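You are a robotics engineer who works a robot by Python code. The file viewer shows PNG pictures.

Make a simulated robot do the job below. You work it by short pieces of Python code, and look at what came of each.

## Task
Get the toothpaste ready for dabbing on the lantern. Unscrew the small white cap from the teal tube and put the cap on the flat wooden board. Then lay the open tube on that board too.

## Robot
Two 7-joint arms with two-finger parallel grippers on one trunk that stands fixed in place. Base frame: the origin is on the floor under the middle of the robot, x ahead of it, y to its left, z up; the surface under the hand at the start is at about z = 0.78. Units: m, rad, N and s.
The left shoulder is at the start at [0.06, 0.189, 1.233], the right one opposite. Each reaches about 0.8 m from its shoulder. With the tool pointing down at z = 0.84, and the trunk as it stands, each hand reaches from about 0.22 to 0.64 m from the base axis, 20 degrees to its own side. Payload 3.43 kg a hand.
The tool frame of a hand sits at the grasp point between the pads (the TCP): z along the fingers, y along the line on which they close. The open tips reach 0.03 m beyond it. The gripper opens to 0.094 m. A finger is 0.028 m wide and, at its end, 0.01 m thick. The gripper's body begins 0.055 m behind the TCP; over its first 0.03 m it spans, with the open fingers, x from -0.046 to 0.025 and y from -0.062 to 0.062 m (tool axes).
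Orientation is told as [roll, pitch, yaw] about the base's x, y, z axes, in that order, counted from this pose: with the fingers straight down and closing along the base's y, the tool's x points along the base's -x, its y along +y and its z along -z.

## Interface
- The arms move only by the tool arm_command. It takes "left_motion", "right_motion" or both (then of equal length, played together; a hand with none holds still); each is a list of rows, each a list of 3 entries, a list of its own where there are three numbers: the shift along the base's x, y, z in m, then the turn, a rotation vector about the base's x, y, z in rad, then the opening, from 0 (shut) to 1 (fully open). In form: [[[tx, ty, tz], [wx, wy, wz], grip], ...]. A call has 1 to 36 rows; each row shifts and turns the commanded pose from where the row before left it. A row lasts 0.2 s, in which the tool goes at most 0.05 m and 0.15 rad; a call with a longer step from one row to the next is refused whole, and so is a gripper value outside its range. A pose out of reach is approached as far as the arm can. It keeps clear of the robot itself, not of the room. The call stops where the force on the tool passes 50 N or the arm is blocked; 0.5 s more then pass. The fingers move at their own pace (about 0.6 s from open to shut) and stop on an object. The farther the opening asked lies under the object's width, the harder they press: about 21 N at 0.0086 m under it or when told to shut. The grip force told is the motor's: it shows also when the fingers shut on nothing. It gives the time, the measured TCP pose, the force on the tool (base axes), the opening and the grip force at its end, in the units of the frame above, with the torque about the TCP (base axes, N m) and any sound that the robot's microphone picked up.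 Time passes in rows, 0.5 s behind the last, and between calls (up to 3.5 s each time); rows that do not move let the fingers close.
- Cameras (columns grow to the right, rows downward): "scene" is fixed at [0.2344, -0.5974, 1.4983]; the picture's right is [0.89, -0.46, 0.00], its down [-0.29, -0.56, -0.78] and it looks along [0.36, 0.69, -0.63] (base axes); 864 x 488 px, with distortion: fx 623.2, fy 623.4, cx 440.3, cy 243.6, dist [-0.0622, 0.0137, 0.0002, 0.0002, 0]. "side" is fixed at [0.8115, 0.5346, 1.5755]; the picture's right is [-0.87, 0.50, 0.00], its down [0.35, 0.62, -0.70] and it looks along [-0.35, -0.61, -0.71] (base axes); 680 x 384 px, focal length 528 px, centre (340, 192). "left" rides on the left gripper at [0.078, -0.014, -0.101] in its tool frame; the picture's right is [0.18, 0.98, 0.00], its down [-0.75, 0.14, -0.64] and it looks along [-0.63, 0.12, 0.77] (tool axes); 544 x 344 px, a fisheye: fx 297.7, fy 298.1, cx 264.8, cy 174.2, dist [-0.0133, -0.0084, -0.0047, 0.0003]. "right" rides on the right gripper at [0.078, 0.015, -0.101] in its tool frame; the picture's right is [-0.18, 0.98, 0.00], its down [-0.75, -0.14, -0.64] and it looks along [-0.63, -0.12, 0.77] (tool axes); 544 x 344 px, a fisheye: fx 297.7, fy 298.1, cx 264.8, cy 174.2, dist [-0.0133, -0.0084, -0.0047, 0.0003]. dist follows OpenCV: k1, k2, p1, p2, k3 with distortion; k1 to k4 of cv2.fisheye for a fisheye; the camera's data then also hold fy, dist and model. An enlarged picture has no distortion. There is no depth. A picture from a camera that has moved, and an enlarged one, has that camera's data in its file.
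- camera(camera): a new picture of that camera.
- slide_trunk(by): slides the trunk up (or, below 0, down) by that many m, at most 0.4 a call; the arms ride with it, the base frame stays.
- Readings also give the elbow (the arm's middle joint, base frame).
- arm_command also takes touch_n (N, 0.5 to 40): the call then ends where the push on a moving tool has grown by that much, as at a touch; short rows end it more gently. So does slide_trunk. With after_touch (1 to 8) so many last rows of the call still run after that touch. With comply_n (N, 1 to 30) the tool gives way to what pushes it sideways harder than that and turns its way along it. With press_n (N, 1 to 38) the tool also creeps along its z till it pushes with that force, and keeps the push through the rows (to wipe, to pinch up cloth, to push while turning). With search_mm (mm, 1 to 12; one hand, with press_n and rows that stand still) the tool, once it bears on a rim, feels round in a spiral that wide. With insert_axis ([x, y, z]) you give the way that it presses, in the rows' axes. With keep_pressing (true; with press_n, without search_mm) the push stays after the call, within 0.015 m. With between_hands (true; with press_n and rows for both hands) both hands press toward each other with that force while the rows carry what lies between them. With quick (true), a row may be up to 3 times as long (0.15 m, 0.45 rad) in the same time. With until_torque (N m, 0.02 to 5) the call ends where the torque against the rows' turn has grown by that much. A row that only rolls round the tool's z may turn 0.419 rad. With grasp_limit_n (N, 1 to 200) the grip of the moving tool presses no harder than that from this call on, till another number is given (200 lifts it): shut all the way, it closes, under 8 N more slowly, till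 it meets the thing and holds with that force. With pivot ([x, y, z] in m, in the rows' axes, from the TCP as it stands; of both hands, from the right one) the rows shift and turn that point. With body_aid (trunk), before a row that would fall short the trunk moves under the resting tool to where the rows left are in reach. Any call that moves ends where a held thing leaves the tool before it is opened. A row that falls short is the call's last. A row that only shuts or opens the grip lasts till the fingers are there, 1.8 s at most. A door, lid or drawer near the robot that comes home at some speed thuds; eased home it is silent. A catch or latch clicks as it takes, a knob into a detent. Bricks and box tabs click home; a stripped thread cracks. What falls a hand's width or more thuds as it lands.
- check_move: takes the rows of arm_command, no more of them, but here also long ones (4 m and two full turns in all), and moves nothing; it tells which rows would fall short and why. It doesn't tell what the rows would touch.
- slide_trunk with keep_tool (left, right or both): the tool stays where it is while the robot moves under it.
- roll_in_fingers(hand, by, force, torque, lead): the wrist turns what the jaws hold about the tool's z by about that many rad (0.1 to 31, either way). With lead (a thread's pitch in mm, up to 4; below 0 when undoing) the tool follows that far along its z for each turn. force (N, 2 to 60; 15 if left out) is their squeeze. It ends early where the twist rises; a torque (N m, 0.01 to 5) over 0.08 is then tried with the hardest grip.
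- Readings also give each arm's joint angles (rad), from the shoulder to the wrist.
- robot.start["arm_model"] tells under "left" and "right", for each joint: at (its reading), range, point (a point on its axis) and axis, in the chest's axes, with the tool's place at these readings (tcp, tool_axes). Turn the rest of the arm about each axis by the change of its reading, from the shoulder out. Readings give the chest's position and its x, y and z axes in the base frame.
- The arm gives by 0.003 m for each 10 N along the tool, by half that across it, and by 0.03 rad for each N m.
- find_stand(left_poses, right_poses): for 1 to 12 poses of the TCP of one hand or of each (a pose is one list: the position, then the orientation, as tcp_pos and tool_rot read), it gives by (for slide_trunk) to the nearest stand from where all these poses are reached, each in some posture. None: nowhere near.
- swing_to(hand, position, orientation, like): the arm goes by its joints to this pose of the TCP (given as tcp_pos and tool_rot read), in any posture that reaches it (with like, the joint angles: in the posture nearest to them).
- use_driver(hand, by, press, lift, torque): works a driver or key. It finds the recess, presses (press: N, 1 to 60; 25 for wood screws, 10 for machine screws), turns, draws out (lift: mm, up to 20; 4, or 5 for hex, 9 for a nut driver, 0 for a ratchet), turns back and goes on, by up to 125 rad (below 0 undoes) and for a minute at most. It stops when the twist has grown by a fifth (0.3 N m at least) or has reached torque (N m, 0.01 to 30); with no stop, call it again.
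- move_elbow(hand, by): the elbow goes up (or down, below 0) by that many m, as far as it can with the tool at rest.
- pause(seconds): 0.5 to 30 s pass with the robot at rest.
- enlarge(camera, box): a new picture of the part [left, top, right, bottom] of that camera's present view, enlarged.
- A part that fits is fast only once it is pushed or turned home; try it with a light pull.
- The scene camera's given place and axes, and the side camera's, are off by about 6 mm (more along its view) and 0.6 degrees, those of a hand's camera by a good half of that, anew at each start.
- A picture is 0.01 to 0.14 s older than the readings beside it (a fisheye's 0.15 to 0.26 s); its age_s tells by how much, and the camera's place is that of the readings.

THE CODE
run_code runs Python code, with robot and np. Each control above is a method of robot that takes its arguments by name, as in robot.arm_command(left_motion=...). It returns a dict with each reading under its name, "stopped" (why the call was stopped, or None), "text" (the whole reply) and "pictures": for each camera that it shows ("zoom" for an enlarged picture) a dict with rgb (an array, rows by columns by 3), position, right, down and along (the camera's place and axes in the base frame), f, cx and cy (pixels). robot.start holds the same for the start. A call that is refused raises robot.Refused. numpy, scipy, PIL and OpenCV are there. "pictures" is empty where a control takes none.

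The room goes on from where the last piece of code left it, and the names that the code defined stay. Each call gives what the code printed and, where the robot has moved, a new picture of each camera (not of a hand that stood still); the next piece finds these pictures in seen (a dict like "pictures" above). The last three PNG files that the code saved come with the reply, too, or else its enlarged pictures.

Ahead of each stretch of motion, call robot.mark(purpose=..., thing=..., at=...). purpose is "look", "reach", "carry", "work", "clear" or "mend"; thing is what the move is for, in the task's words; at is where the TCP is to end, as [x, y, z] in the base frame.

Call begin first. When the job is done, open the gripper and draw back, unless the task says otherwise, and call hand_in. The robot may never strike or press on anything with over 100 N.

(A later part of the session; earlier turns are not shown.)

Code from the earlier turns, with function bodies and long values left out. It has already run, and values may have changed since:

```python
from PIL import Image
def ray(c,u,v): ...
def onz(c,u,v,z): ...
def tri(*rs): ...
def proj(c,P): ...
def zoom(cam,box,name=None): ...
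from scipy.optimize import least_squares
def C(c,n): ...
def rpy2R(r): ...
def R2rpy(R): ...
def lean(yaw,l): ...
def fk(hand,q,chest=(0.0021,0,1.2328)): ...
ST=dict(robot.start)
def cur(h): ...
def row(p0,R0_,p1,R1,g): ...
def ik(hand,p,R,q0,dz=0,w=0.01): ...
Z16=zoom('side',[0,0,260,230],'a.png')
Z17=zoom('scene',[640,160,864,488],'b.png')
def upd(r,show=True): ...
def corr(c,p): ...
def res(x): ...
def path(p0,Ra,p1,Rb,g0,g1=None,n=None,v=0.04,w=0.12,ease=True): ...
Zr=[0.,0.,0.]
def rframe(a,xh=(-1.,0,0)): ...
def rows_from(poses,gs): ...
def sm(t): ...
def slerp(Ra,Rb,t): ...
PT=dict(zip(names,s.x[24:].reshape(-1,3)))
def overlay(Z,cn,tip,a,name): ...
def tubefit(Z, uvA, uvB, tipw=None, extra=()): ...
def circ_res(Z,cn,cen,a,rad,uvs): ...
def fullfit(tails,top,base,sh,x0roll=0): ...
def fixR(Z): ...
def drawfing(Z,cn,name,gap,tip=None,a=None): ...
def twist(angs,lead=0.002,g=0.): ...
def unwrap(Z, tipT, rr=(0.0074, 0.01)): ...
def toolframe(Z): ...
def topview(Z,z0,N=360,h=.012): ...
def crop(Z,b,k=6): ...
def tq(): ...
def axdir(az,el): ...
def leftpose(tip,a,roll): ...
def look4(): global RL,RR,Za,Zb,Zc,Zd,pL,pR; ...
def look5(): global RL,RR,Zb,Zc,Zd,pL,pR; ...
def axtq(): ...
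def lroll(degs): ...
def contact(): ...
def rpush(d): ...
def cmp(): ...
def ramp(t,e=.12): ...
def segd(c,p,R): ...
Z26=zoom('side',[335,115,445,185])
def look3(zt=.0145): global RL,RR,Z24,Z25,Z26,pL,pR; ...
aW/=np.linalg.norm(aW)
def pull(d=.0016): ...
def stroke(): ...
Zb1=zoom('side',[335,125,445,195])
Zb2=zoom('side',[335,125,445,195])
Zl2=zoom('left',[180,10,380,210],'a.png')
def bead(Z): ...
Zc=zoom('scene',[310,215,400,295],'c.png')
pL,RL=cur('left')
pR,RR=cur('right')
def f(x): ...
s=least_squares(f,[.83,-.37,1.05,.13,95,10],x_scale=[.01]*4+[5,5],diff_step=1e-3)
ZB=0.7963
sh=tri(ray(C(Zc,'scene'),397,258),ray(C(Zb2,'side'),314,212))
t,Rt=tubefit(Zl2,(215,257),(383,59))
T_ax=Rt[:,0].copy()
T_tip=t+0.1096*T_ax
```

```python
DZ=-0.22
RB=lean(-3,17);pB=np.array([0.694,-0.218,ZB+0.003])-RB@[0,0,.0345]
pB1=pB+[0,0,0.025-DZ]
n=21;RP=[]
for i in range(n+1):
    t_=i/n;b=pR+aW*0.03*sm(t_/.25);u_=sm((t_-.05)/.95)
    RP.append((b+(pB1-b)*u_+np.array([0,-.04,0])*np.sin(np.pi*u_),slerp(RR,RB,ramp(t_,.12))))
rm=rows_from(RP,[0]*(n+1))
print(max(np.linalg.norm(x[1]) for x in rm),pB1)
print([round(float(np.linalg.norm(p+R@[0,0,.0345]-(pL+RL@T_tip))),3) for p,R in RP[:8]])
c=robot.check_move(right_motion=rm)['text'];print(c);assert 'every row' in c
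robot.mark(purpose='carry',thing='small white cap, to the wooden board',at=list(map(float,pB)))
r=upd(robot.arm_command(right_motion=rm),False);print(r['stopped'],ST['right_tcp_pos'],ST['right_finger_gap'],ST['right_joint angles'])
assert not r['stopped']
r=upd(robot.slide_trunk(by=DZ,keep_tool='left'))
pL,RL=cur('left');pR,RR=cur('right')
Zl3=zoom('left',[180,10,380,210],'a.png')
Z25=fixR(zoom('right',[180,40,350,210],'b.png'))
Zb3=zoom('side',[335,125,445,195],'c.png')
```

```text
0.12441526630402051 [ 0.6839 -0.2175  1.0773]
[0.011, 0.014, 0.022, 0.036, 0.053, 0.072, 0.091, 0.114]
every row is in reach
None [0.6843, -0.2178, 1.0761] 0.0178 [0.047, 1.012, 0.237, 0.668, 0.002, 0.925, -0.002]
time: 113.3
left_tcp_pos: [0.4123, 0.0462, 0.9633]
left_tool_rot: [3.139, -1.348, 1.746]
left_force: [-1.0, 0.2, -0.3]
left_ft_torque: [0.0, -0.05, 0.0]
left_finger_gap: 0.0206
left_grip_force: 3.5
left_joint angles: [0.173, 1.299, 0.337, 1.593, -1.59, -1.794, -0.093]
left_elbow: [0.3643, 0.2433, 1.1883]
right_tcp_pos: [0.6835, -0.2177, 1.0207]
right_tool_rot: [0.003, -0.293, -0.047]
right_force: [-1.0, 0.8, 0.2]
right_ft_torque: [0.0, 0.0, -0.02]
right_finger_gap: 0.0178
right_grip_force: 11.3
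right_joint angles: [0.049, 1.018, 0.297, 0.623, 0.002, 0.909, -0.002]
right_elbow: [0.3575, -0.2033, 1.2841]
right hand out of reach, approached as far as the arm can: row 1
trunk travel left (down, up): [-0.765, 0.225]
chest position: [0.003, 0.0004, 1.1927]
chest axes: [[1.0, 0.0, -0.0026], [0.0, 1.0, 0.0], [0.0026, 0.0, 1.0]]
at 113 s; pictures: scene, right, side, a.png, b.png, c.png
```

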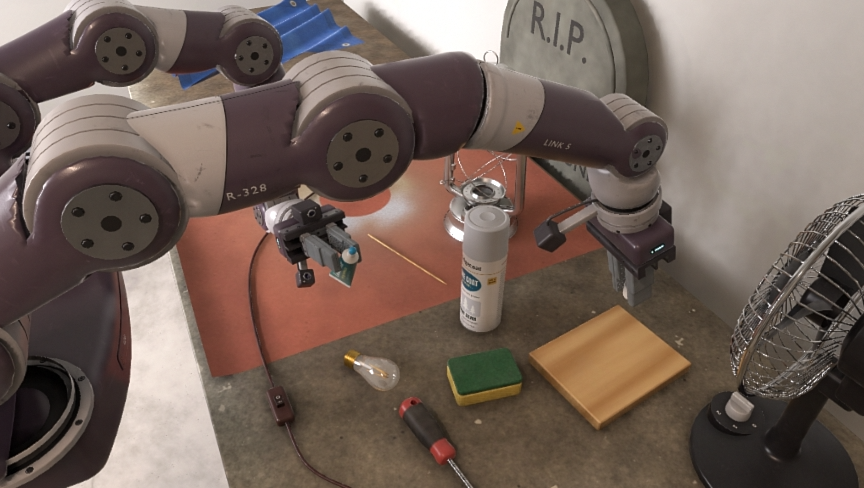

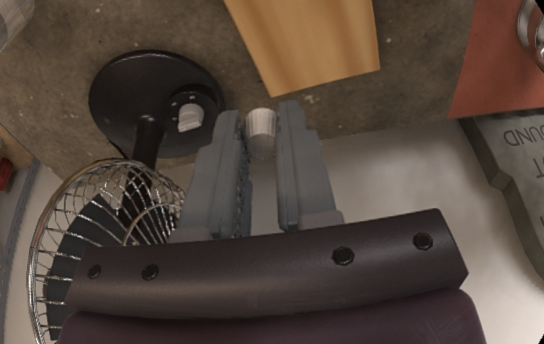

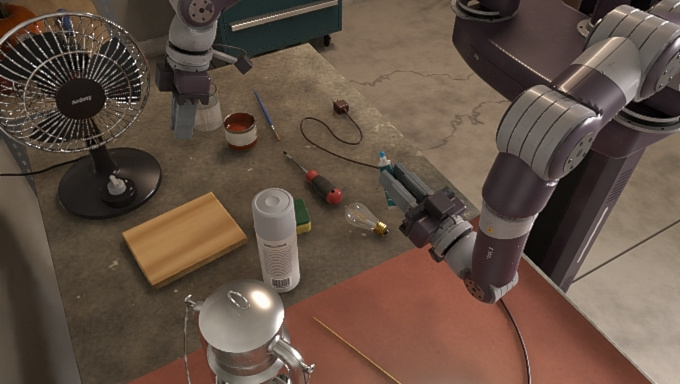

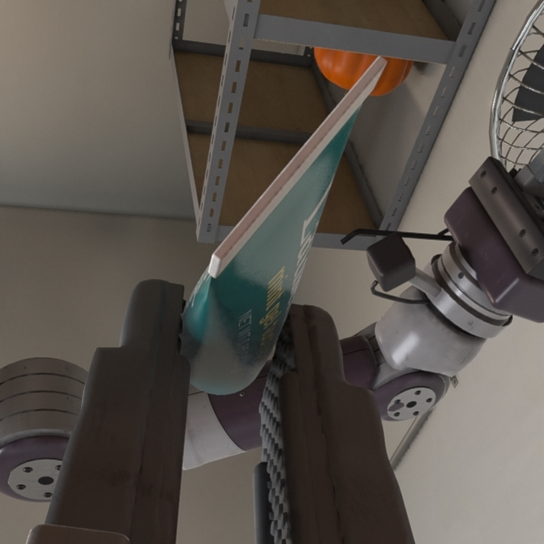

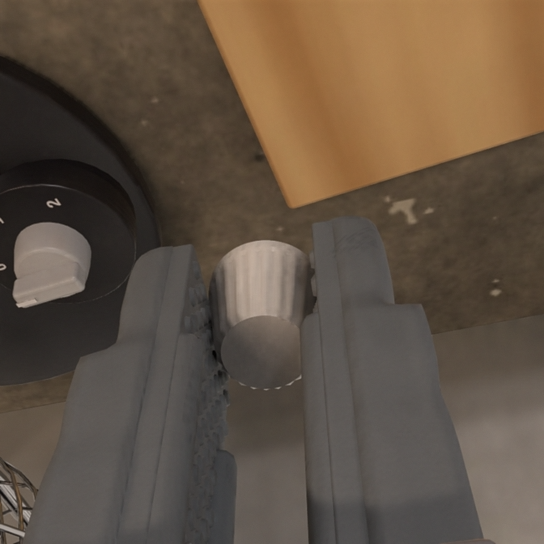

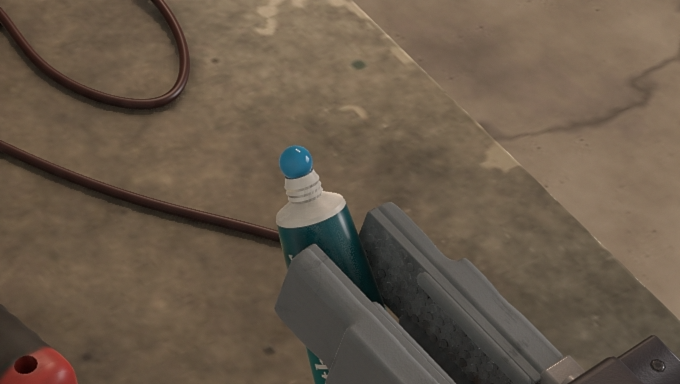

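```python
robot.mark(purpose='carry',thing='small white cap, to the wooden board',at=list(map(float,pB)))
by=float(pB[2]+0.025-pR[2]);print(by)
r=upd(robot.slide_trunk(by=by,keep_tool='left'))
pL,RL=cur('left');pR,RR=cur('right')
```

```text
-0.16340748591927523
time: 116.8
left_tcp_pos: [0.4127, 0.0475, 0.9645]
left_tool_rot: [3.139, -1.348, 1.746]
left_force: [-0.2, 0.4, 0.5]
left_ft_torque: [0.0, -0.01, 0.01]
left_finger_gap: 0.0206
left_grip_force: 3.2
left_joint angles: [0.171, 1.084, 0.391, 1.728, -1.585, -1.794, -0.065]
left_elbow: [0.3547, 0.2412, 1.1913]
right_tcp_pos: [0.6837, -0.2186, 0.9494]
right_tool_rot: [0.003, -0.293, -0.047]
right_force: [-0.6, 0.4, 0.0]
right_ft_torque: [0.02, -0.01, 0.0]
right_finger_gap: 0.0178
right_grip_force: 11.0
right_joint angles: [0.049, 1.021, 0.382, 0.534, 0.002, 0.909, -0.002]
right_elbow: [0.3568, -0.2032, 1.2119]
right hand out of reach, approached as far as the arm can: row 1
trunk travel left (down, up): [-0.709, 0.281]
chest position: [0.0024, 0.0004, 1.1371]
chest axes: [[1.0, 0.0, -0.0026], [0.0, 1.0, 0.0], [0.0026, 0.0, 1.0]]
at 117 s; pictures: scene, right, side
```

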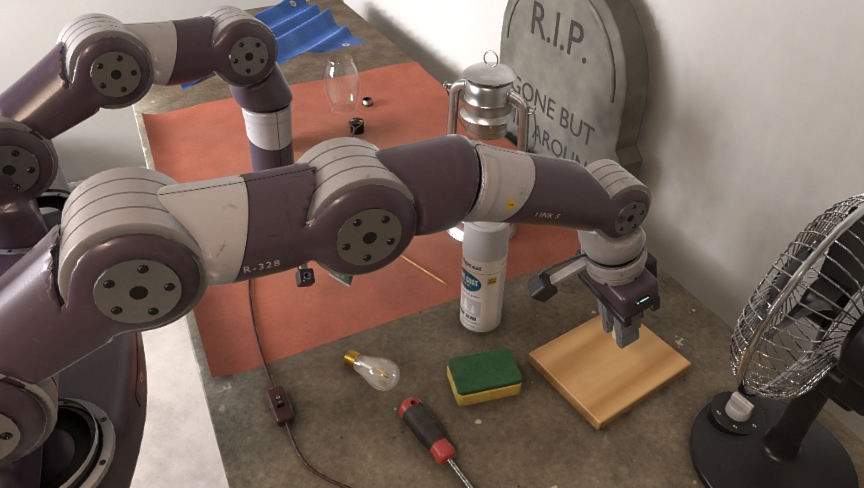

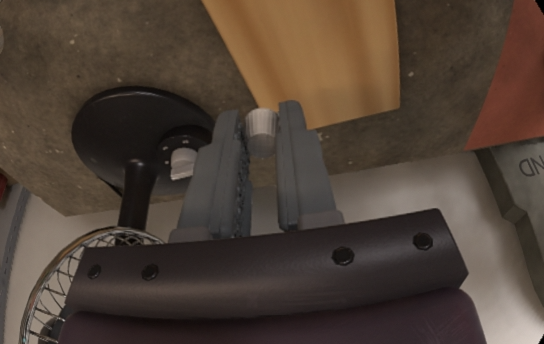

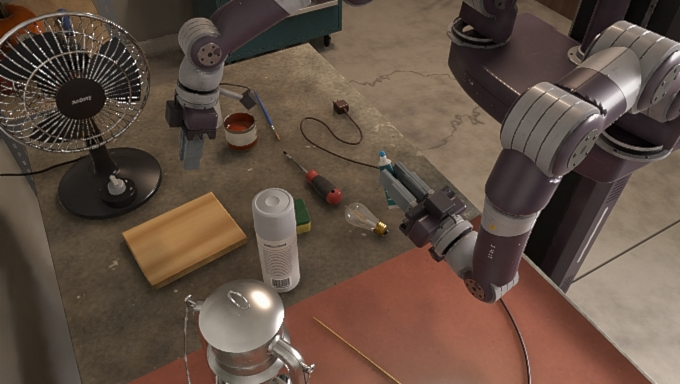

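```python
by=float(pB[2]+0.025-pR[2]);print(by)
r=upd(robot.slide_trunk(by=by,keep_tool='left'))
pL,RL=cur('left');pR,RR=cur('right')
Z25=fixR(zoom('right',[210,70,320,180]));overlay(Z25,'right',pR+RR@[0,0,.016],-RR[:,2],'a.png')
Zc=zoom('scene',[540,300,700,440],'b.png')
Zb=zoom('side',[130,140,260,250],'c.png')
```

```text
-0.09210748591927531
time: 120.8
left_tcp_pos: [0.4126, 0.048, 0.965]
left_tool_rot: [3.139, -1.348, 1.746]
left_force: [-0.1, -0.5, -0.3]
left_ft_torque: [0.01, 0.01, -0.01]
left_finger_gap: 0.0206
left_grip_force: 2.8
left_joint angles: [0.173, 0.791, 0.45, 1.861, -1.564, -1.794, 0.038]
left_elbow: [0.3302, 0.2355, 1.1877]
right_tcp_pos: [0.6843, -0.2198, 0.8579]
right_tool_rot: [0.003, -0.293, -0.047]
right_force: [0.1, 0.4, 0.1]
right_ft_torque: [-0.02, -0.01, 0.02]
right_finger_gap: 0.0178
right_grip_force: 11.3
right_joint angles: [0.049, 1.035, 0.44, 0.461, 0.002, 0.909, -0.003]
right_elbow: [0.36, -0.2042, 1.1196]
trunk travel left (down, up): [-0.617, 0.373]
chest position: [0.0022, -0.0005, 1.0576]
chest axes: [[1.0, 0.0, -0.0025], [0.0, 1.0, 0.0], [0.0025, 0.0, 1.0]]
at 121 s; pictures: scene, right, side, a.png, b.png, c.png
```

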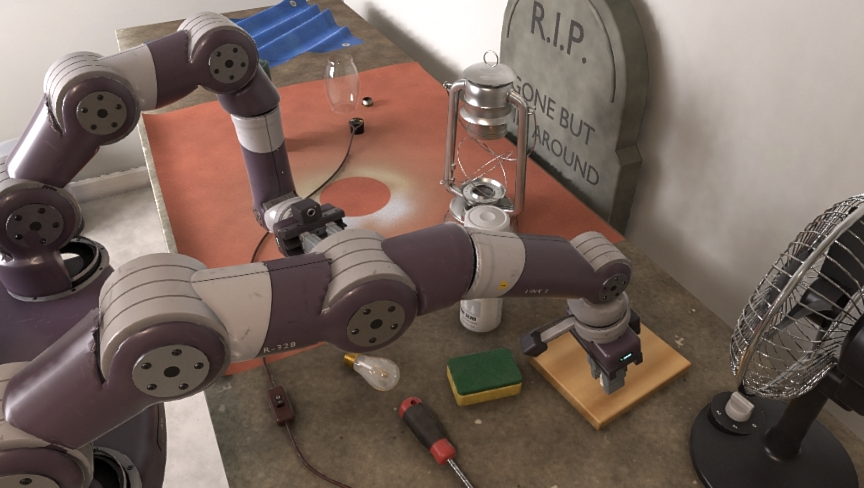

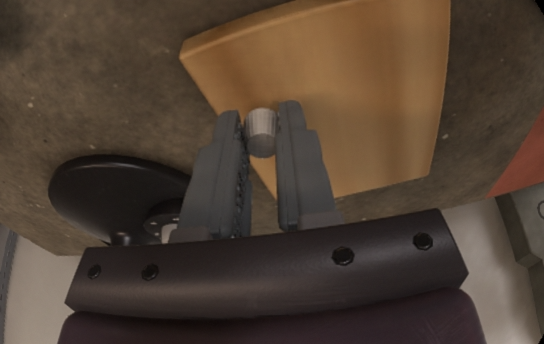

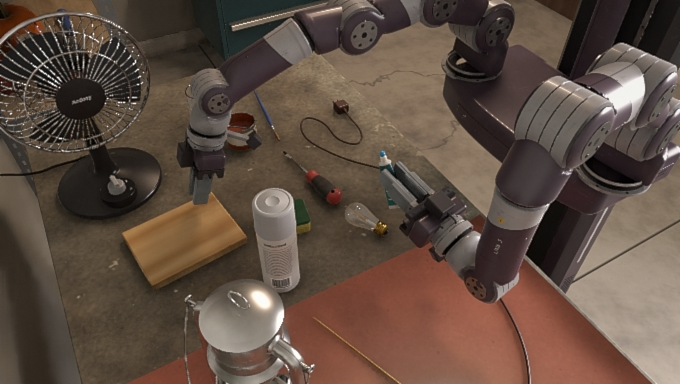

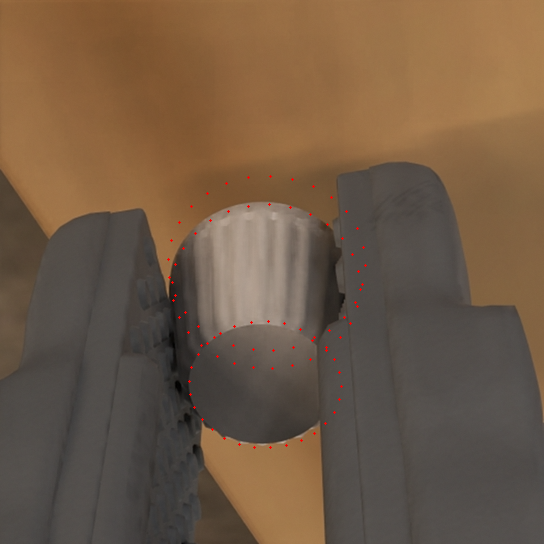

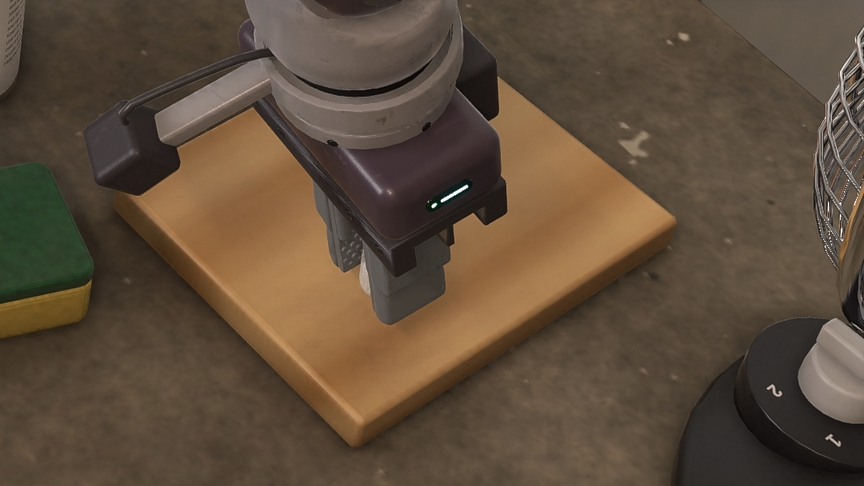

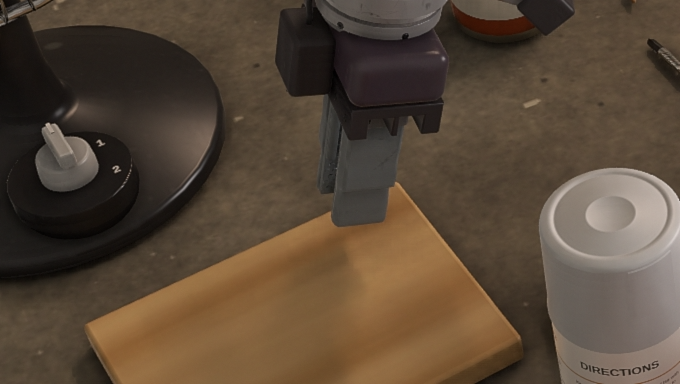

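```python
rm=[[[0.,0.,-d],Zr,0.] for d in (.004,.005,.005,.004,.003,.002,.0015,.0012,.001,.001,.001,.001,.001,.001)]
print(robot.check_move(right_motion=rm)['text'])
r=upd(robot.arm_command(right_motion=rm,touch_n=2.0))
pL,RL=cur('left');pR,RR=cur('right')
Z25=fixR(zoom('right',[210,70,320,180]));overlay(Z25,'right',pR+RR@[0,0,.016],-RR[:,2],'a.png')
Zc=zoom('scene',[570,370,640,420],'b.png')
Zb=zoom('side',[170,185,240,235],'c.png')
```

```text
every row is in reach
time: 123.2
left_tcp_pos: [0.4126, 0.048, 0.9646]
left_tool_rot: [3.139, -1.348, 1.746]
left_force: [0.1, -0.2, -1.0]
left_ft_torque: [-0.02, 0.01, -0.01]
left_finger_gap: 0.0206
left_grip_force: 3.4
left_joint angles: [0.173, 0.764, 0.518, 1.81, -1.562, -1.794, 0.047]
left_elbow: [0.3286, 0.2391, 1.1893]
right_tcp_pos: [0.6853, -0.2194, 0.8324]
right_tool_rot: [0.003, -0.293, -0.047]
right_force: [0.2, 0.3, 0.6]
right_ft_torque: [0.02, 0.02, 0.01]
right_finger_gap: 0.0178
right_grip_force: 10.8
right_joint angles: [0.049, 1.117, 0.337, 0.565, 0.002, 0.827, -0.003]
right_elbow: [0.364, -0.209, 1.1141]
right joints allow a turn about the tool's z of: [2.967, -2.967]
trunk travel left (down, up): [-0.634, 0.356]
chest position: [0.0019, 0.0, 1.0619]
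chest axes: [[1.0, 0.0, -0.0025], [0.0, 1.0, 0.0], [0.0025, 0.0, 1.0]]
stopped in row 9 (right hand): the force on the tool changed by as much as was asked; the commanded pose now lies on the row's line, as far along as the tool got
at 123 s; pictures: scene, right, side, a.png, b.png, c.png
```

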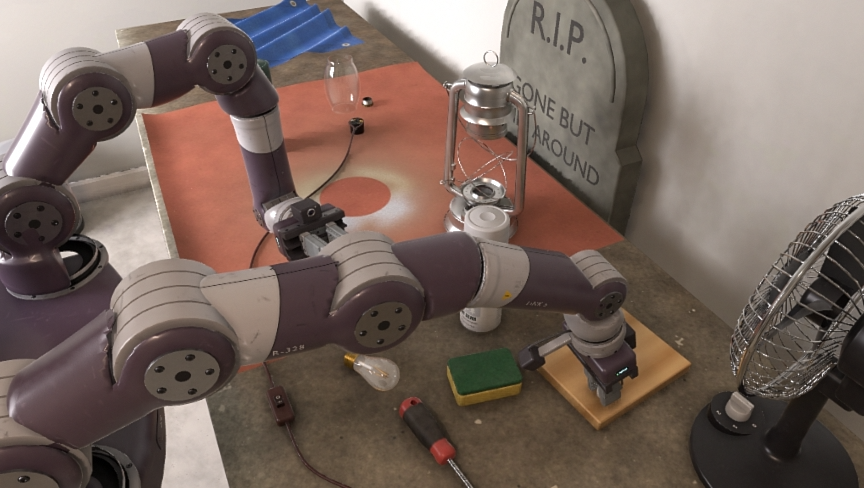

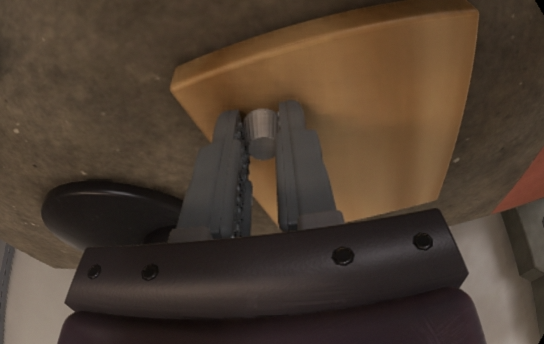

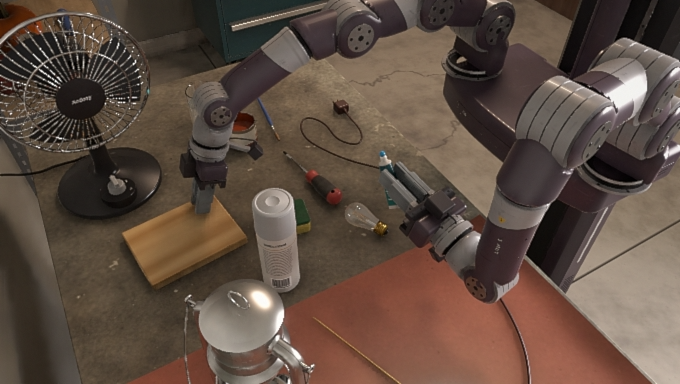

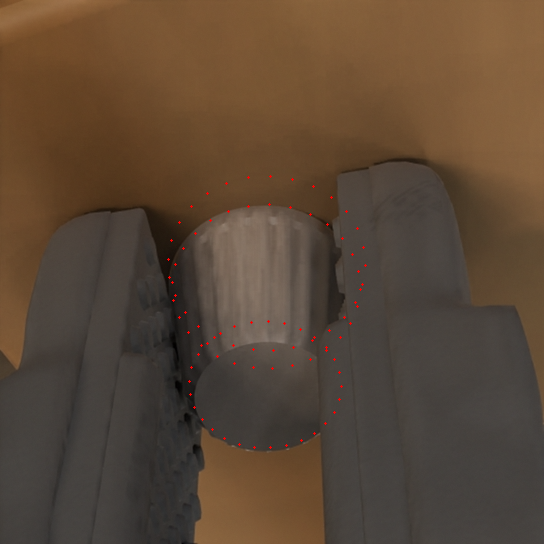

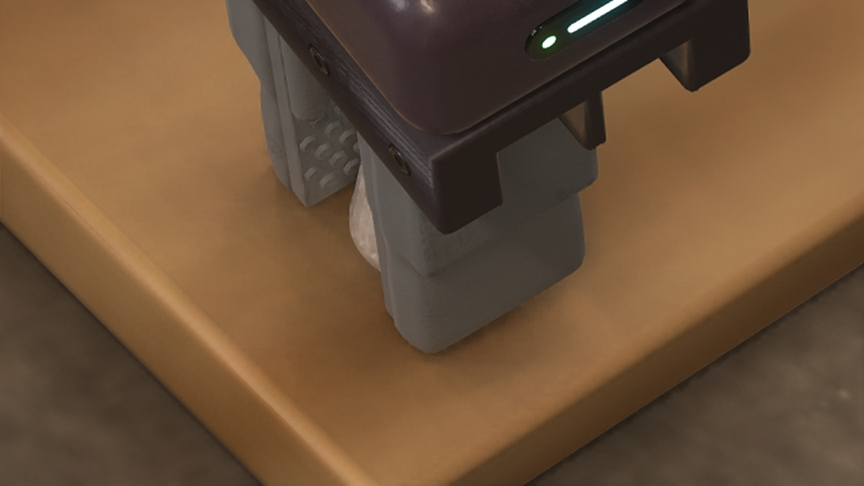

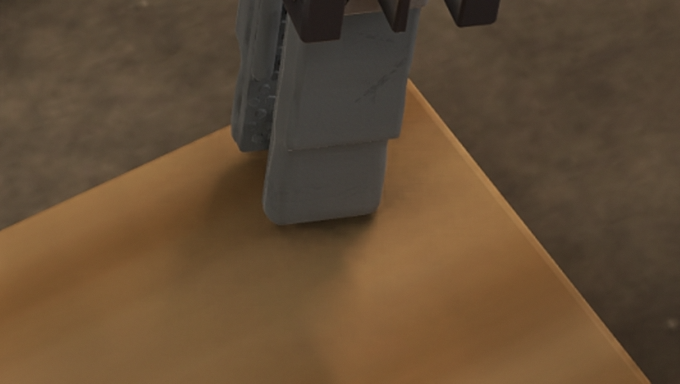

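```python
pK=np.array([0.39,-0.27,0.96]);RK=lean(-14,20)
n=15;RP=[]
for i in range(n+1):
    t_=i/n;u_=sm((t_-.17)/.83);p=pR+(pK-pR)*u_;p[2]=pR[2]+(pK[2]-pR[2])*sm(t_/.6);p[0]-=0.008*np.sin(np.pi*min(1,t_/.5))
    RP.append((p,slerp(RR,RK,u_)))
rm=[[Zr,Zr,.22],[Zr,Zr,.3],[Zr,Zr,.42]]+rows_from(RP,[.42+.58*sm((i-2)/6) for i in range(n+1)])
c=robot.check_move(right_motion=rm)['text'];print(c);assert 'every row' in c
robot.mark(purpose='clear',thing='small white cap',at=list(map(float,pK)))
r=upd(robot.arm_command(right_motion=rm))
pL,RL=cur('left');pR,RR=cur('right')
Zl3=zoom('left',[180,10,380,210],'a.png')
Zc=zoom('scene',[510,295,710,440],'b.png')
Zb3=zoom('side',[335,125,445,195],'c.png');print(bead(Zb3))
```

```text
every row is in reach
time: 127.5
left_tcp_pos: [0.4128, 0.0479, 0.9646]
left_tool_rot: [3.139, -1.348, 1.746]
left_force: [-0.7, -0.7, -0.6]
left_ft_torque: [0.04, 0.01, 0.0]
left_finger_gap: 0.0206
left_grip_force: 3.3
left_joint angles: [0.173, 0.768, 0.517, 1.805, -1.56, -1.794, 0.052]
left_elbow: [0.3286, 0.2391, 1.1893]
right_tcp_pos: [0.3898, -0.2698, 0.9614]
right_tool_rot: [0.001, -0.351, -0.243]
right_force: [-1.3, -0.1, 0.3]
right_ft_torque: [-0.01, -0.04, -0.03]
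right_finger_gap: 0.094
right_grip_force: 0.0
right_joint angles: [0.244, -0.332, 0.86, 1.876, 0.007, 0.386, -0.007]
right_elbow: [0.1162, -0.2053, 1.3336]
right joints allow a turn about the tool's z of: [2.967, -2.967]
trunk travel left (down, up): [-0.634, 0.356]
chest position: [0.0012, -0.0, 1.0609]
chest axes: [[1.0, 0.0, -0.0015], [0.0, 1.0, 0.0001], [0.0015, -0.0001, 1.0]]
33.113410884890925
at 128 s; pictures: scene, right, side, a.png, b.png, c.png
```

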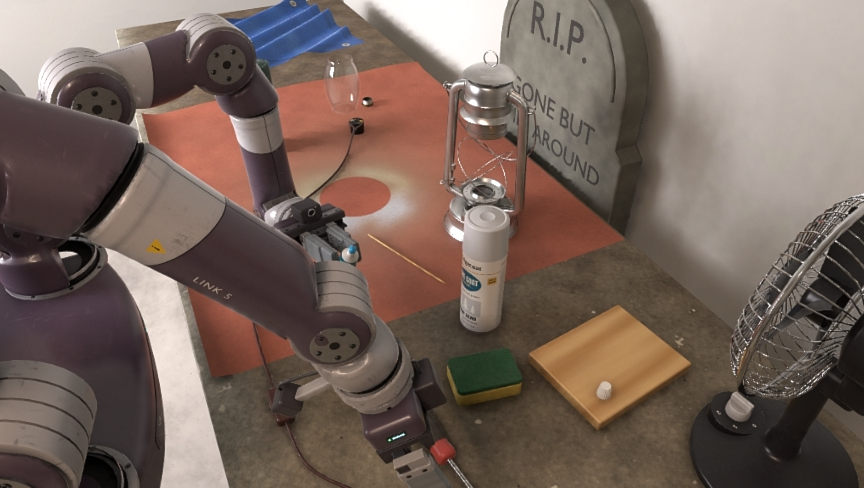

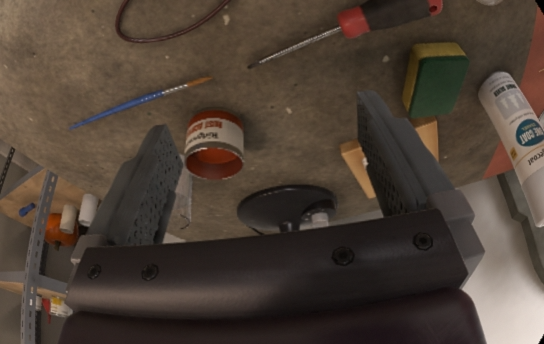

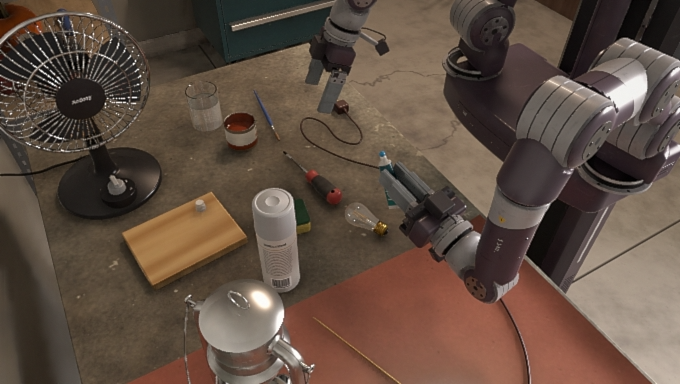

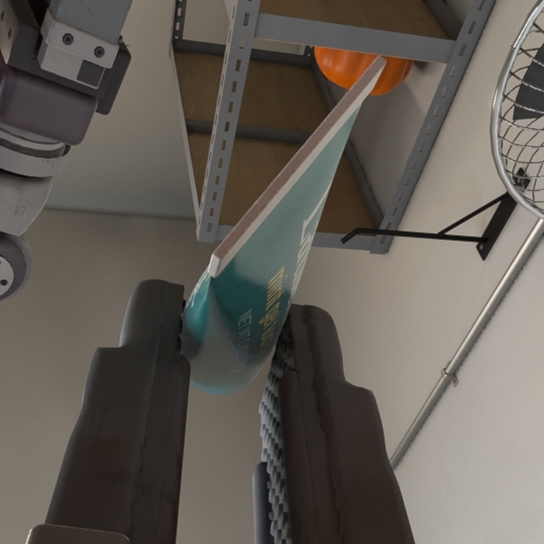

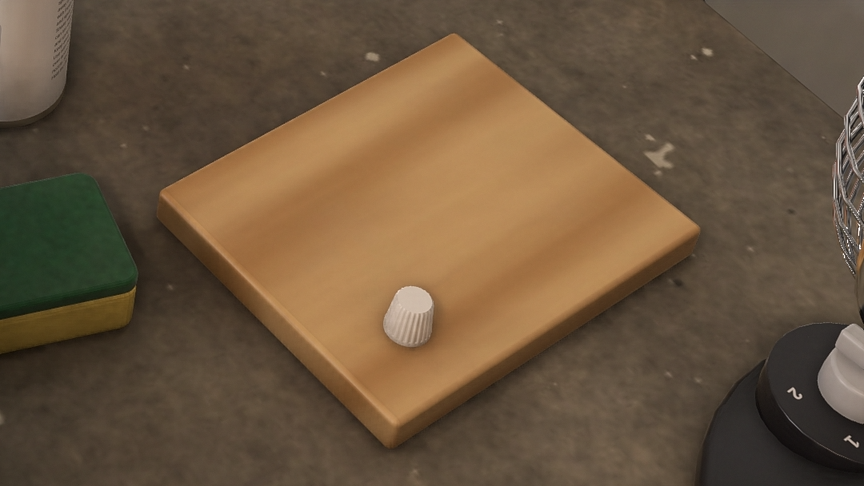

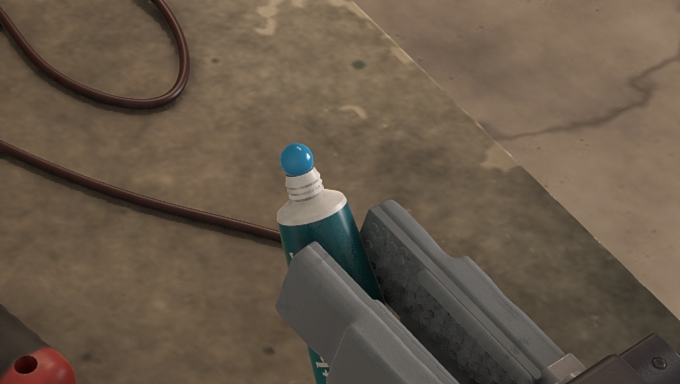

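```python
capB=onz(C(Zc,'scene'),413,299,ZB+.0185);print('cap',capB)
Image.fromarray(np.hstack([crop(Zb2,(255,130,365,250),5),crop(Zb3,(255,130,365,250),5)])).save('a.png')
t,Rt=tubefit(Zl3,(214,257),(382,58));T_tail=t.copy();T_ax=Rt[:,0].copy();T_tip=t+0.1096*T_ax;T_w=Rt[:,1].copy()
dz0=ST['chest position'][2]-1.2328
def edge_margin(p):
    cs=[PT[k][:2] for k in('bA','bD','bC','bB')];m=[]
    for i in range(4):
        e=cs[(i+1)%4]-cs[i];e=e/np.linalg.norm(e);m.append(e[0]*(p[1]-cs[i][1])-e[1]*(p[0]-cs[i][0]))
    return np.round(m,3)
def handpts(p,R):
    return np.array([p+R@[x,y,z] for x in(-.046,0,.025) for y in(-.062,0,.062) for z in(-.055,-.085,-.115)]+[p+R@[.088+a,-.014+b,-.113+c] for a in(-.015,.015) for b in(-.015,.015) for c in(-.015,.015)])
def cand(P):
    P=np.atleast_2d(P);return np.hypot(np.maximum(0,np.linalg.norm(P[:,:2]-[.618,0],axis=1)-.034),np.maximum(0,P[:,2]-.985)).min()
def clear(q,dz):
    p,R,pts=fk('left',q,(0.0021,0,1.2328+dz))
    arm=np.array([pts[4]+(pts[5]-pts[4])*s for s in np.linspace(0,1,8)]+[pts[6],p-R[:,2]*.12])
    return round(cand(handpts(p,R)),3),round(cand(arm)-.045,3)
for tl,az,pit,ro in(((0.669,-0.139),-27,8,8),((0.671,-0.141),-27,8,8),((0.671,-0.141),-24,8,6),((0.671,-0.142),-29,8,8),((0.671,-0.142),-29,10,8)):
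    a=axdir(az,pit);tail3=np.array([*tl,ZB+0.0125-0.06*a[2]])
    p,R=leftpose(tail3+a*.1096,a,ro);w=p-.205*R[:,2]-[.06,.189,1.233+dz0-.06]
    q,e=ik('left',p,R,[-.52,1.3,.1,.5,0,.4,0],dz0-.06)
    hp=handpts(p,R)
    print(tl,az,pit,ro,'dist',np.linalg.norm(w).round(3),q,round(e,4),clear(q,dz0-.06),edge_margin(tail3),'cam low',hp[27:,2].min().round(3),'cap',np.linalg.norm(hp-capB,axis=1).min().round(3))
```

```text
cap [ 0.6904 -0.2175  0.8148]
cost 0.0 tail [ 0.0572 -0.0031 -0.015 ] axis [-0.7592  0.0463  0.6492] rot(roll,pitch,yaw) deg [-59.6585  -2.8139  -1.0787] grip pt [ 0.0117 -0.0004  0.0239]
(0.669, -0.139) -27 8 8 dist 0.589 [-0.5282  1.4273  0.0952  0.2811 -0.2468  0.506   0.1288] 0.0 (np.float64(0.04), np.float64(0.04)) [0.026 0.114 0.161 0.034] cam low 0.818 cap 0.067
(0.671, -0.141) -27 8 8 dist 0.592 [-0.5294  1.5184 -0.0048  0.2425 -0.2294  0.5524  0.1089] 0.0001 (np.float64(0.043), np.float64(0.041)) [0.028 0.111 0.159 0.036] cam low 0.818 cap 0.065
(0.671, -0.141) -24 8 6 dist 0.593 [-0.5278  1.5381 -0.0441  0.2601 -0.2481  0.5606  0.1808] 0.0003 (np.float64(0.04), np.float64(0.04)) [0.028 0.111 0.159 0.036] cam low 0.819 cap 0.064
(0.671, -0.142) -29 8 8 dist 0.592 [-0.5247  1.5097  0.0109  0.2363 -0.1746  0.5438  0.0361] 0.0001 (np.float64(0.044), np.float64(0.038)) [0.028 0.11  0.159 0.037] cam low 0.818 cap 0.067
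(0.671, -0.142) -29 10 8 dist 0.586 [-0.5249  1.3768  0.0999  0.405  -0.2416  0.3876  0.1103] 0.0 (np.float64(0.041), np.float64(0.038)) [0.028 0.11  0.159 0.037] cam low 0.812 cap 0.067
at 128 s; pictures: a.png
```

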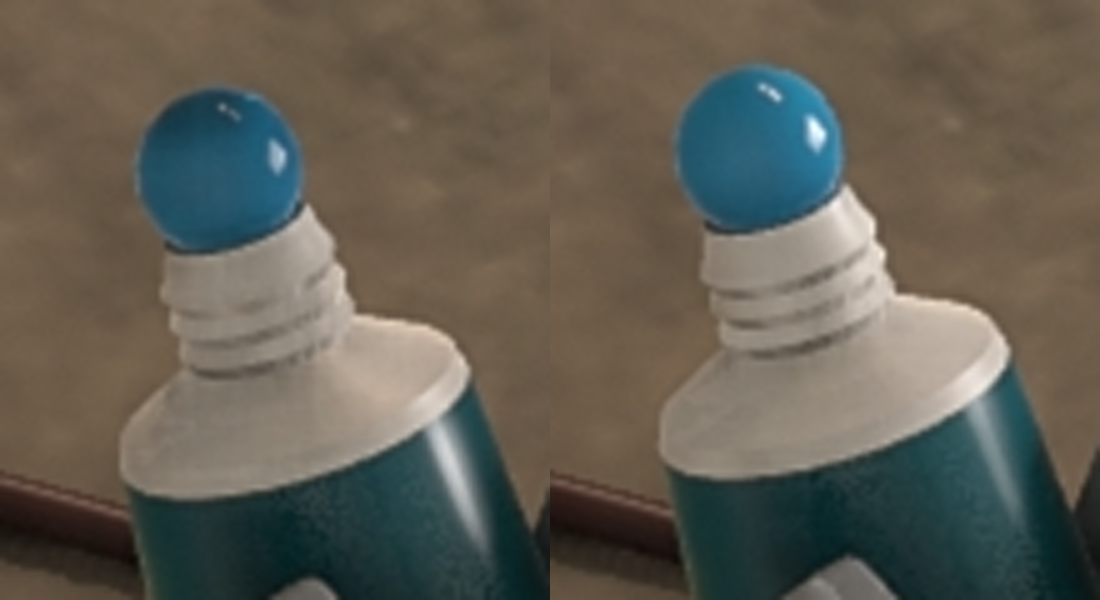

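```python
from scipy.interpolate import PchipInterpolator
aF=axdir(-27,8);tailF=np.array([0.665,-0.137,ZB+0.0125-0.06*aF[2]])
pF,RF=leftpose(tailF+aF*.1096,aF,8)
pPre=pF+[0,0,0.06+0.035]-axdir(-30,0)*0.008
q0=np.array(ST['left_joint angles'])
def inplane(az,rad,z,l): return np.array([.0595,.1885,0])+axdir(az,0)*rad+[0,0,z],lean(az,l)
qW,e1=ik('left',*inplane(-32,0.58,1.04,88),[-.56,.5,.5,1.7,0,-1,0],dz0)
qX,e2=ik('left',*inplane(-32,0.715,0.975,56),[-.56,1.1,.3,.7,0,.3,0],dz0)
qP,e3=ik('left',pPre,RF,[-.53,1.2,.25,.5,-.24,.45,.1],dz0)
print(qW,qX,qP,e1,e2,e3)
sp=PchipInterpolator([0,.5,.86,1],np.array([q0,qW,qX,qP]))
n=30;LP=[];ch=(0.0021,0,1.2328+dz0)
p00,R00,_=fk('left',q0,ch)
for i in range(n+1):
    s_=ramp(i/n,.15);q=sp(s_);p,R,pts=fk('left',q,ch);k=1-sm(s_/.4)
    LP.append((p+(pL-p00)*k,slerp(np.eye(3),RL@R00.T,k)@R))
    if i%2==0:print(i,p,clear(q,dz0),'tube-can',round(cand(np.array([p+R@T_tip,p+R@T_tail])),3),'low',handpts(p,R)[:,2].min().round(3),'right hand',np.linalg.norm(np.vstack([handpts(p,R),p+R@T_tip])[:,None]-handpts(pR,RR)[None],axis=2).min().round(3))
lm=rows_from(LP,[0]*(n+1))
print(max(np.linalg.norm(x[0]) for x in lm),max(np.linalg.norm(x[1]) for x in lm))
print(robot.check_move(left_motion=lm+[row(pPre,RF,pF+[0,0,.06],RF,0)])['text'])
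```

```text
[-0.5582  0.4445  0.4998  1.7074 -0.0004 -1.0461  0.0003] [-0.5583  0.9206  0.3007  0.8113  0.0015  0.1315 -0.0017] [-0.5287  1.1661  0.25    0.4689 -0.2906  0.4276  0.178 ] 6.738685141053213e-08 7.52155184766402e-07 4.6650976177597513e-07
0 [0.4099 0.0467 0.964 ] (np.float64(0.153), np.float64(0.201)) tube-can 0.165 low 0.835 right hand 0.206
2 [0.4237 0.036  0.9733] (np.float64(0.139), np.float64(0.187)) tube-can 0.152 low 0.844 right hand 0.199
4 [0.4595 0.0047 1.0016] (np.float64(0.101), np.float64(0.149)) tube-can 0.122 low 0.869 right hand 0.18
6 [ 0.4979 -0.0356  1.039 ] (np.float64(0.067), np.float64(0.111)) tube-can 0.084 low 0.903 right hand 0.17
8 [ 0.5225 -0.0667  1.0643] (np.float64(0.067), np.float64(0.099)) tube-can 0.079 low 0.927 right hand 0.148
10 [ 0.5367 -0.0891  1.0729] (np.float64(0.071), np.float64(0.103)) tube-can 0.089 low 0.941 right hand 0.118
12 [ 0.5442 -0.1052  1.0663] (np.float64(0.071), np.float64(0.109)) tube-can 0.098 low 0.944 right hand 0.098
14 [ 0.5489 -0.116   1.0499] (np.float64(0.067), np.float64(0.112)) tube-can 0.104 low 0.943 right hand 0.087
16 [ 0.5574 -0.1226  1.0302] (np.float64(0.058), np.float64(0.105)) tube-can 0.105 low 0.938 right hand 0.086
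18 [ 0.5839 -0.139   1.0133] (np.float64(0.045), np.float64(0.087)) tube-can 0.106 low 0.936 right hand 0.086
20 [ 0.6178 -0.1602  1.0006] (np.float64(0.045), np.float64(0.075)) tube-can 0.114 low 0.939 right hand 0.087
22 [ 0.6469 -0.1785  0.9899] (np.float64(0.052), np.float64(0.074)) tube-can 0.126 low 0.944 right hand 0.1
24 [ 0.6648 -0.1898  0.9765] (np.float64(0.057), np.float64(0.077)) tube-can 0.135 low 0.945 right hand 0.115
26 [ 0.6802 -0.1838  0.9539] (np.float64(0.05), np.float64(0.069)) tube-can 0.128 low 0.933 right hand 0.135
28 [ 0.6955 -0.1653  0.9345] (np.float64(0.037), np.float64(0.054)) tube-can 0.111 low 0.918 right hand 0.156
30 [ 0.7006 -0.158   0.9282] (np.float64(0.032), np.float64(0.049)) tube-can 0.105 low 0.913 right hand 0.164
0.035348224892885895 0.10606777171960029
every row is in reach
at 128 s; pictures: scene, side
```

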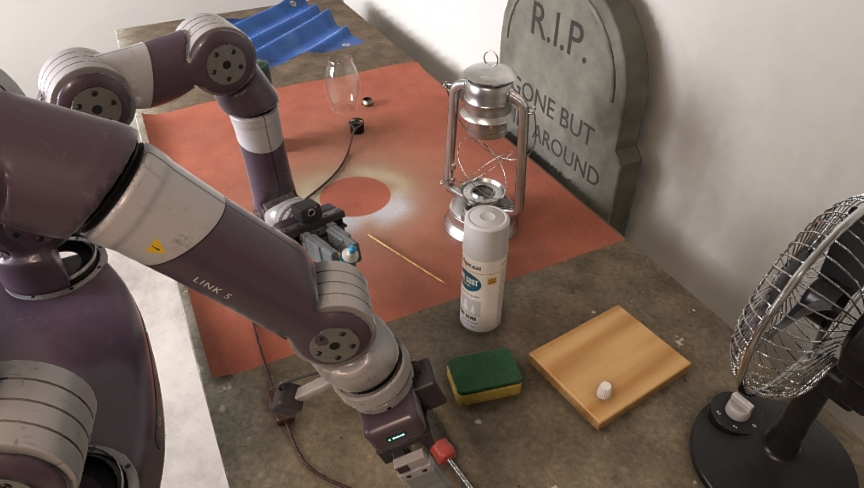

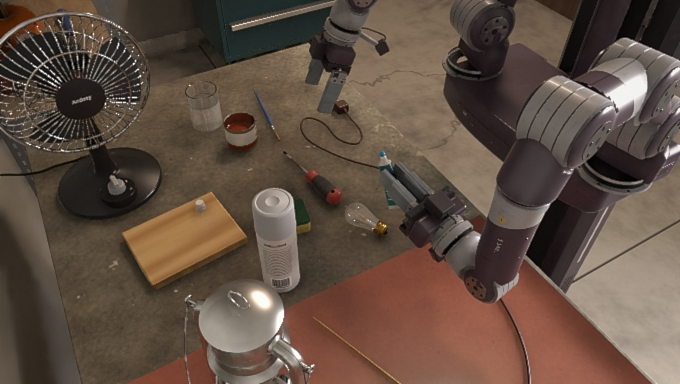

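```python
robot.mark(purpose='carry',thing='open tube, to the wooden board',at=list(map(float,pF)))
r=upd(robot.arm_command(left_motion=lm))
def look6():
    global pL,RL,pR,RR,Zl,Zc,Zb
    pL,RL=cur('left');pR,RR=cur('right')
    Zl=zoom('left',[180,10,380,210],'a.png')
    Zc=zoom('scene',[470,270,710,430],'b.png')
    Zb=zoom('side',[140,140,340,270],'c.png')
look6()
```

```text
time: 134.0
left_tcp_pos: [0.7006, -0.1582, 0.9268]
left_tool_rot: [0.21, -0.833, -0.659]
left_force: [-0.4, 0.4, -0.9]
left_ft_torque: [0.03, -0.02, 0.0]
left_finger_gap: 0.0206
left_grip_force: 3.2
left_joint angles: [-0.527, 1.272, -0.086, 0.784, -0.342, 0.342, 0.236]
left_elbow: [0.3279, 0.0329, 1.1357]
right_tcp_pos: [0.3875, -0.2712, 0.9623]
right_tool_rot: [0.001, -0.351, -0.243]
right_force: [-0.1, 0.0, -0.5]
right_ft_torque: [-0.01, -0.02, 0.03]
right_finger_gap: 0.094
right_grip_force: 0.1
right_joint angles: [0.244, -0.333, 0.859, 1.878, 0.005, 0.386, -0.005]
right_elbow: [0.1169, -0.2049, 1.3327]
left joints allow a turn about the tool's z of: [3.142, -2.793]
trunk travel left (down, up): [-0.634, 0.356]
chest position: [0.0016, -0.0015, 1.0606]
chest axes: [[1.0, 0.0, -0.0017], [0.0, 1.0, 0.0011], [0.0017, -0.0011, 1.0]]
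at 134 s; pictures: scene, left, side, a.png, b.png, c.png
```

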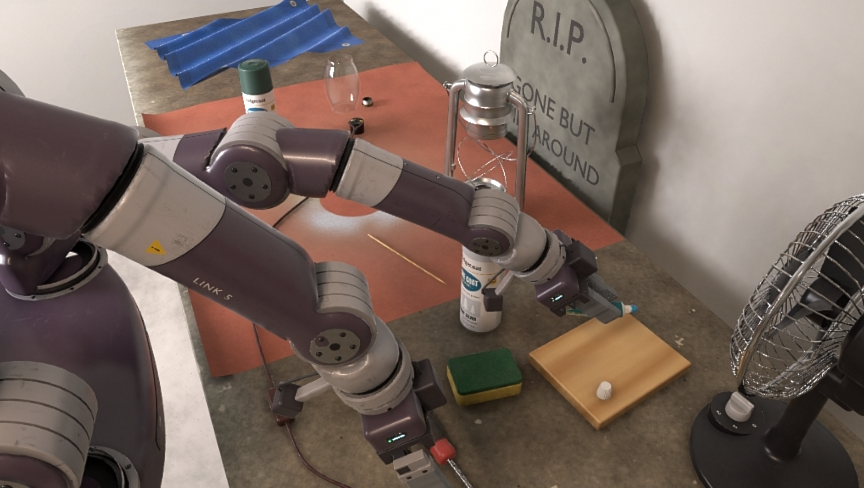

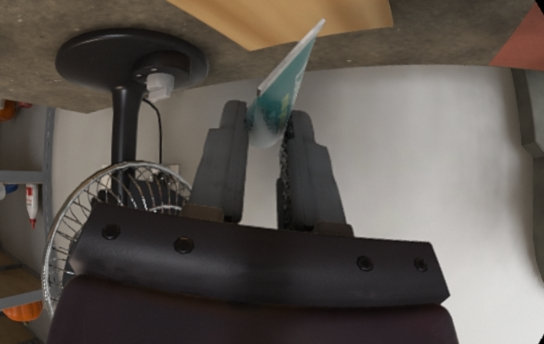

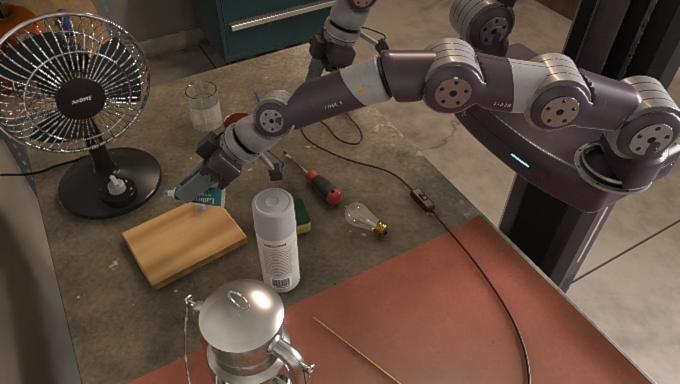

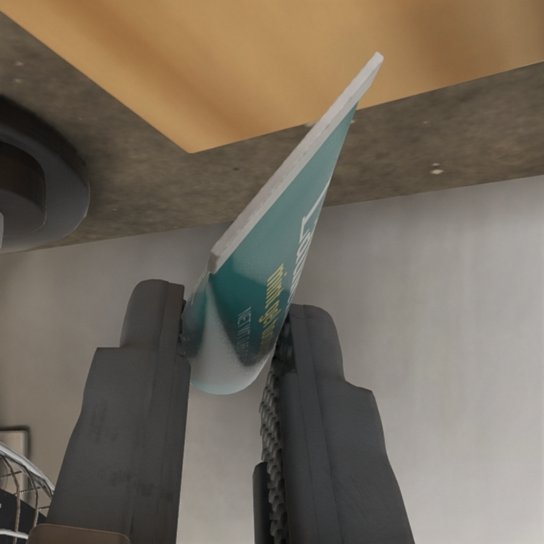

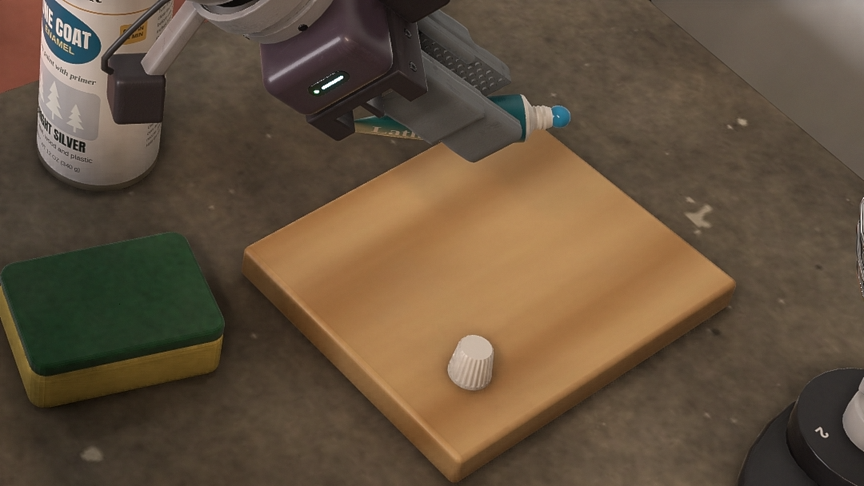

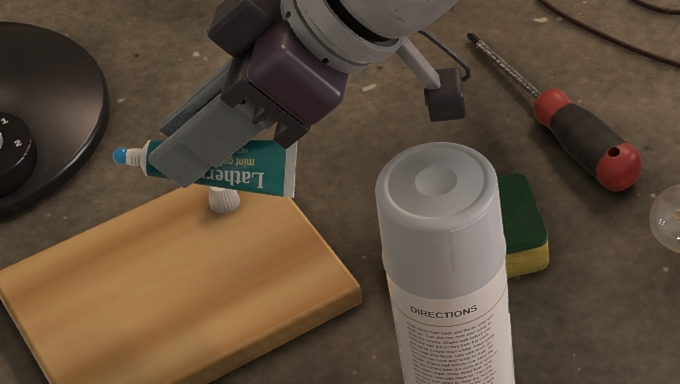

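```python
r=upd(robot.slide_trunk(by=-0.06),False);print(r['stopped'],ST['left_tcp_pos'],ST['right_tcp_pos'],ST['chest position'],ST['left_force'])
pL,RL=cur('left')
low=min((pL+RL@(T_tail+s*.0173*T_w))[2] for s in(-1,1));print('tail corner',low)
p1=np.array([pF[0],pF[1],pL[2]-(low-ZB)+0.0005])
lm=path(pL,RL,p1,RF,0,n=6)
c=robot.check_move(left_motion=lm+[row(p1,RF,pF,RF,0)])['text'];print(c);assert 'every row' in c and not r['stopped']
r=upd(robot.arm_command(left_motion=lm,touch_n=2.5))
look6()
print(edge_margin(pL+RL@T_tail),pL+RL@(T_tail+.06*T_ax))
```

```text
None [0.7011, -0.1595, 0.8666] [0.3869, -0.2712, 0.9018] [0.0015, -0.001, 1.0043] [-0.5, 0.2, 0.2]
tail corner 0.8202552047947747
every row is in reach
time: 137.0
left_tcp_pos: [0.709, -0.1596, 0.8405]
left_tool_rot: [0.221, -0.826, -0.659]
left_force: [0.3, -0.3, -0.3]
left_ft_torque: [0.0, 0.0, 0.07]
left_finger_gap: 0.0206
left_grip_force: 3.2
left_joint angles: [-0.529, 1.379, -0.098, 0.668, -0.356, 0.368, 0.244]
left_elbow: [0.3333, 0.03, 1.0461]
right_tcp_pos: [0.387, -0.2713, 0.9014]
right_tool_rot: [0.001, -0.351, -0.243]
right_force: [-0.2, -0.7, -0.3]
right_ft_torque: [-0.02, 0.03, 0.0]
right_finger_gap: 0.094
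right_grip_force: 0.1
right_joint angles: [0.246, -0.323, 0.85, 1.888, 0.007, 0.374, -0.009]
right_elbow: [0.1162, -0.2, 1.2737]
left joints allow a turn about the tool's z of: [3.142, -2.793]
trunk travel left (down, up): [-0.574, 0.416]
chest position: [0.0017, -0.001, 1.0043]
chest axes: [[1.0, 0.0, -0.0017], [0.0, 1.0, 0.001], [0.0017, -0.001, 1.0]]
[0.024 0.118 0.163 0.029] [ 0.7194 -0.1614  0.8161]
at 137 s; pictures: scene, right, left, side, a.png, b.png, c.png
```

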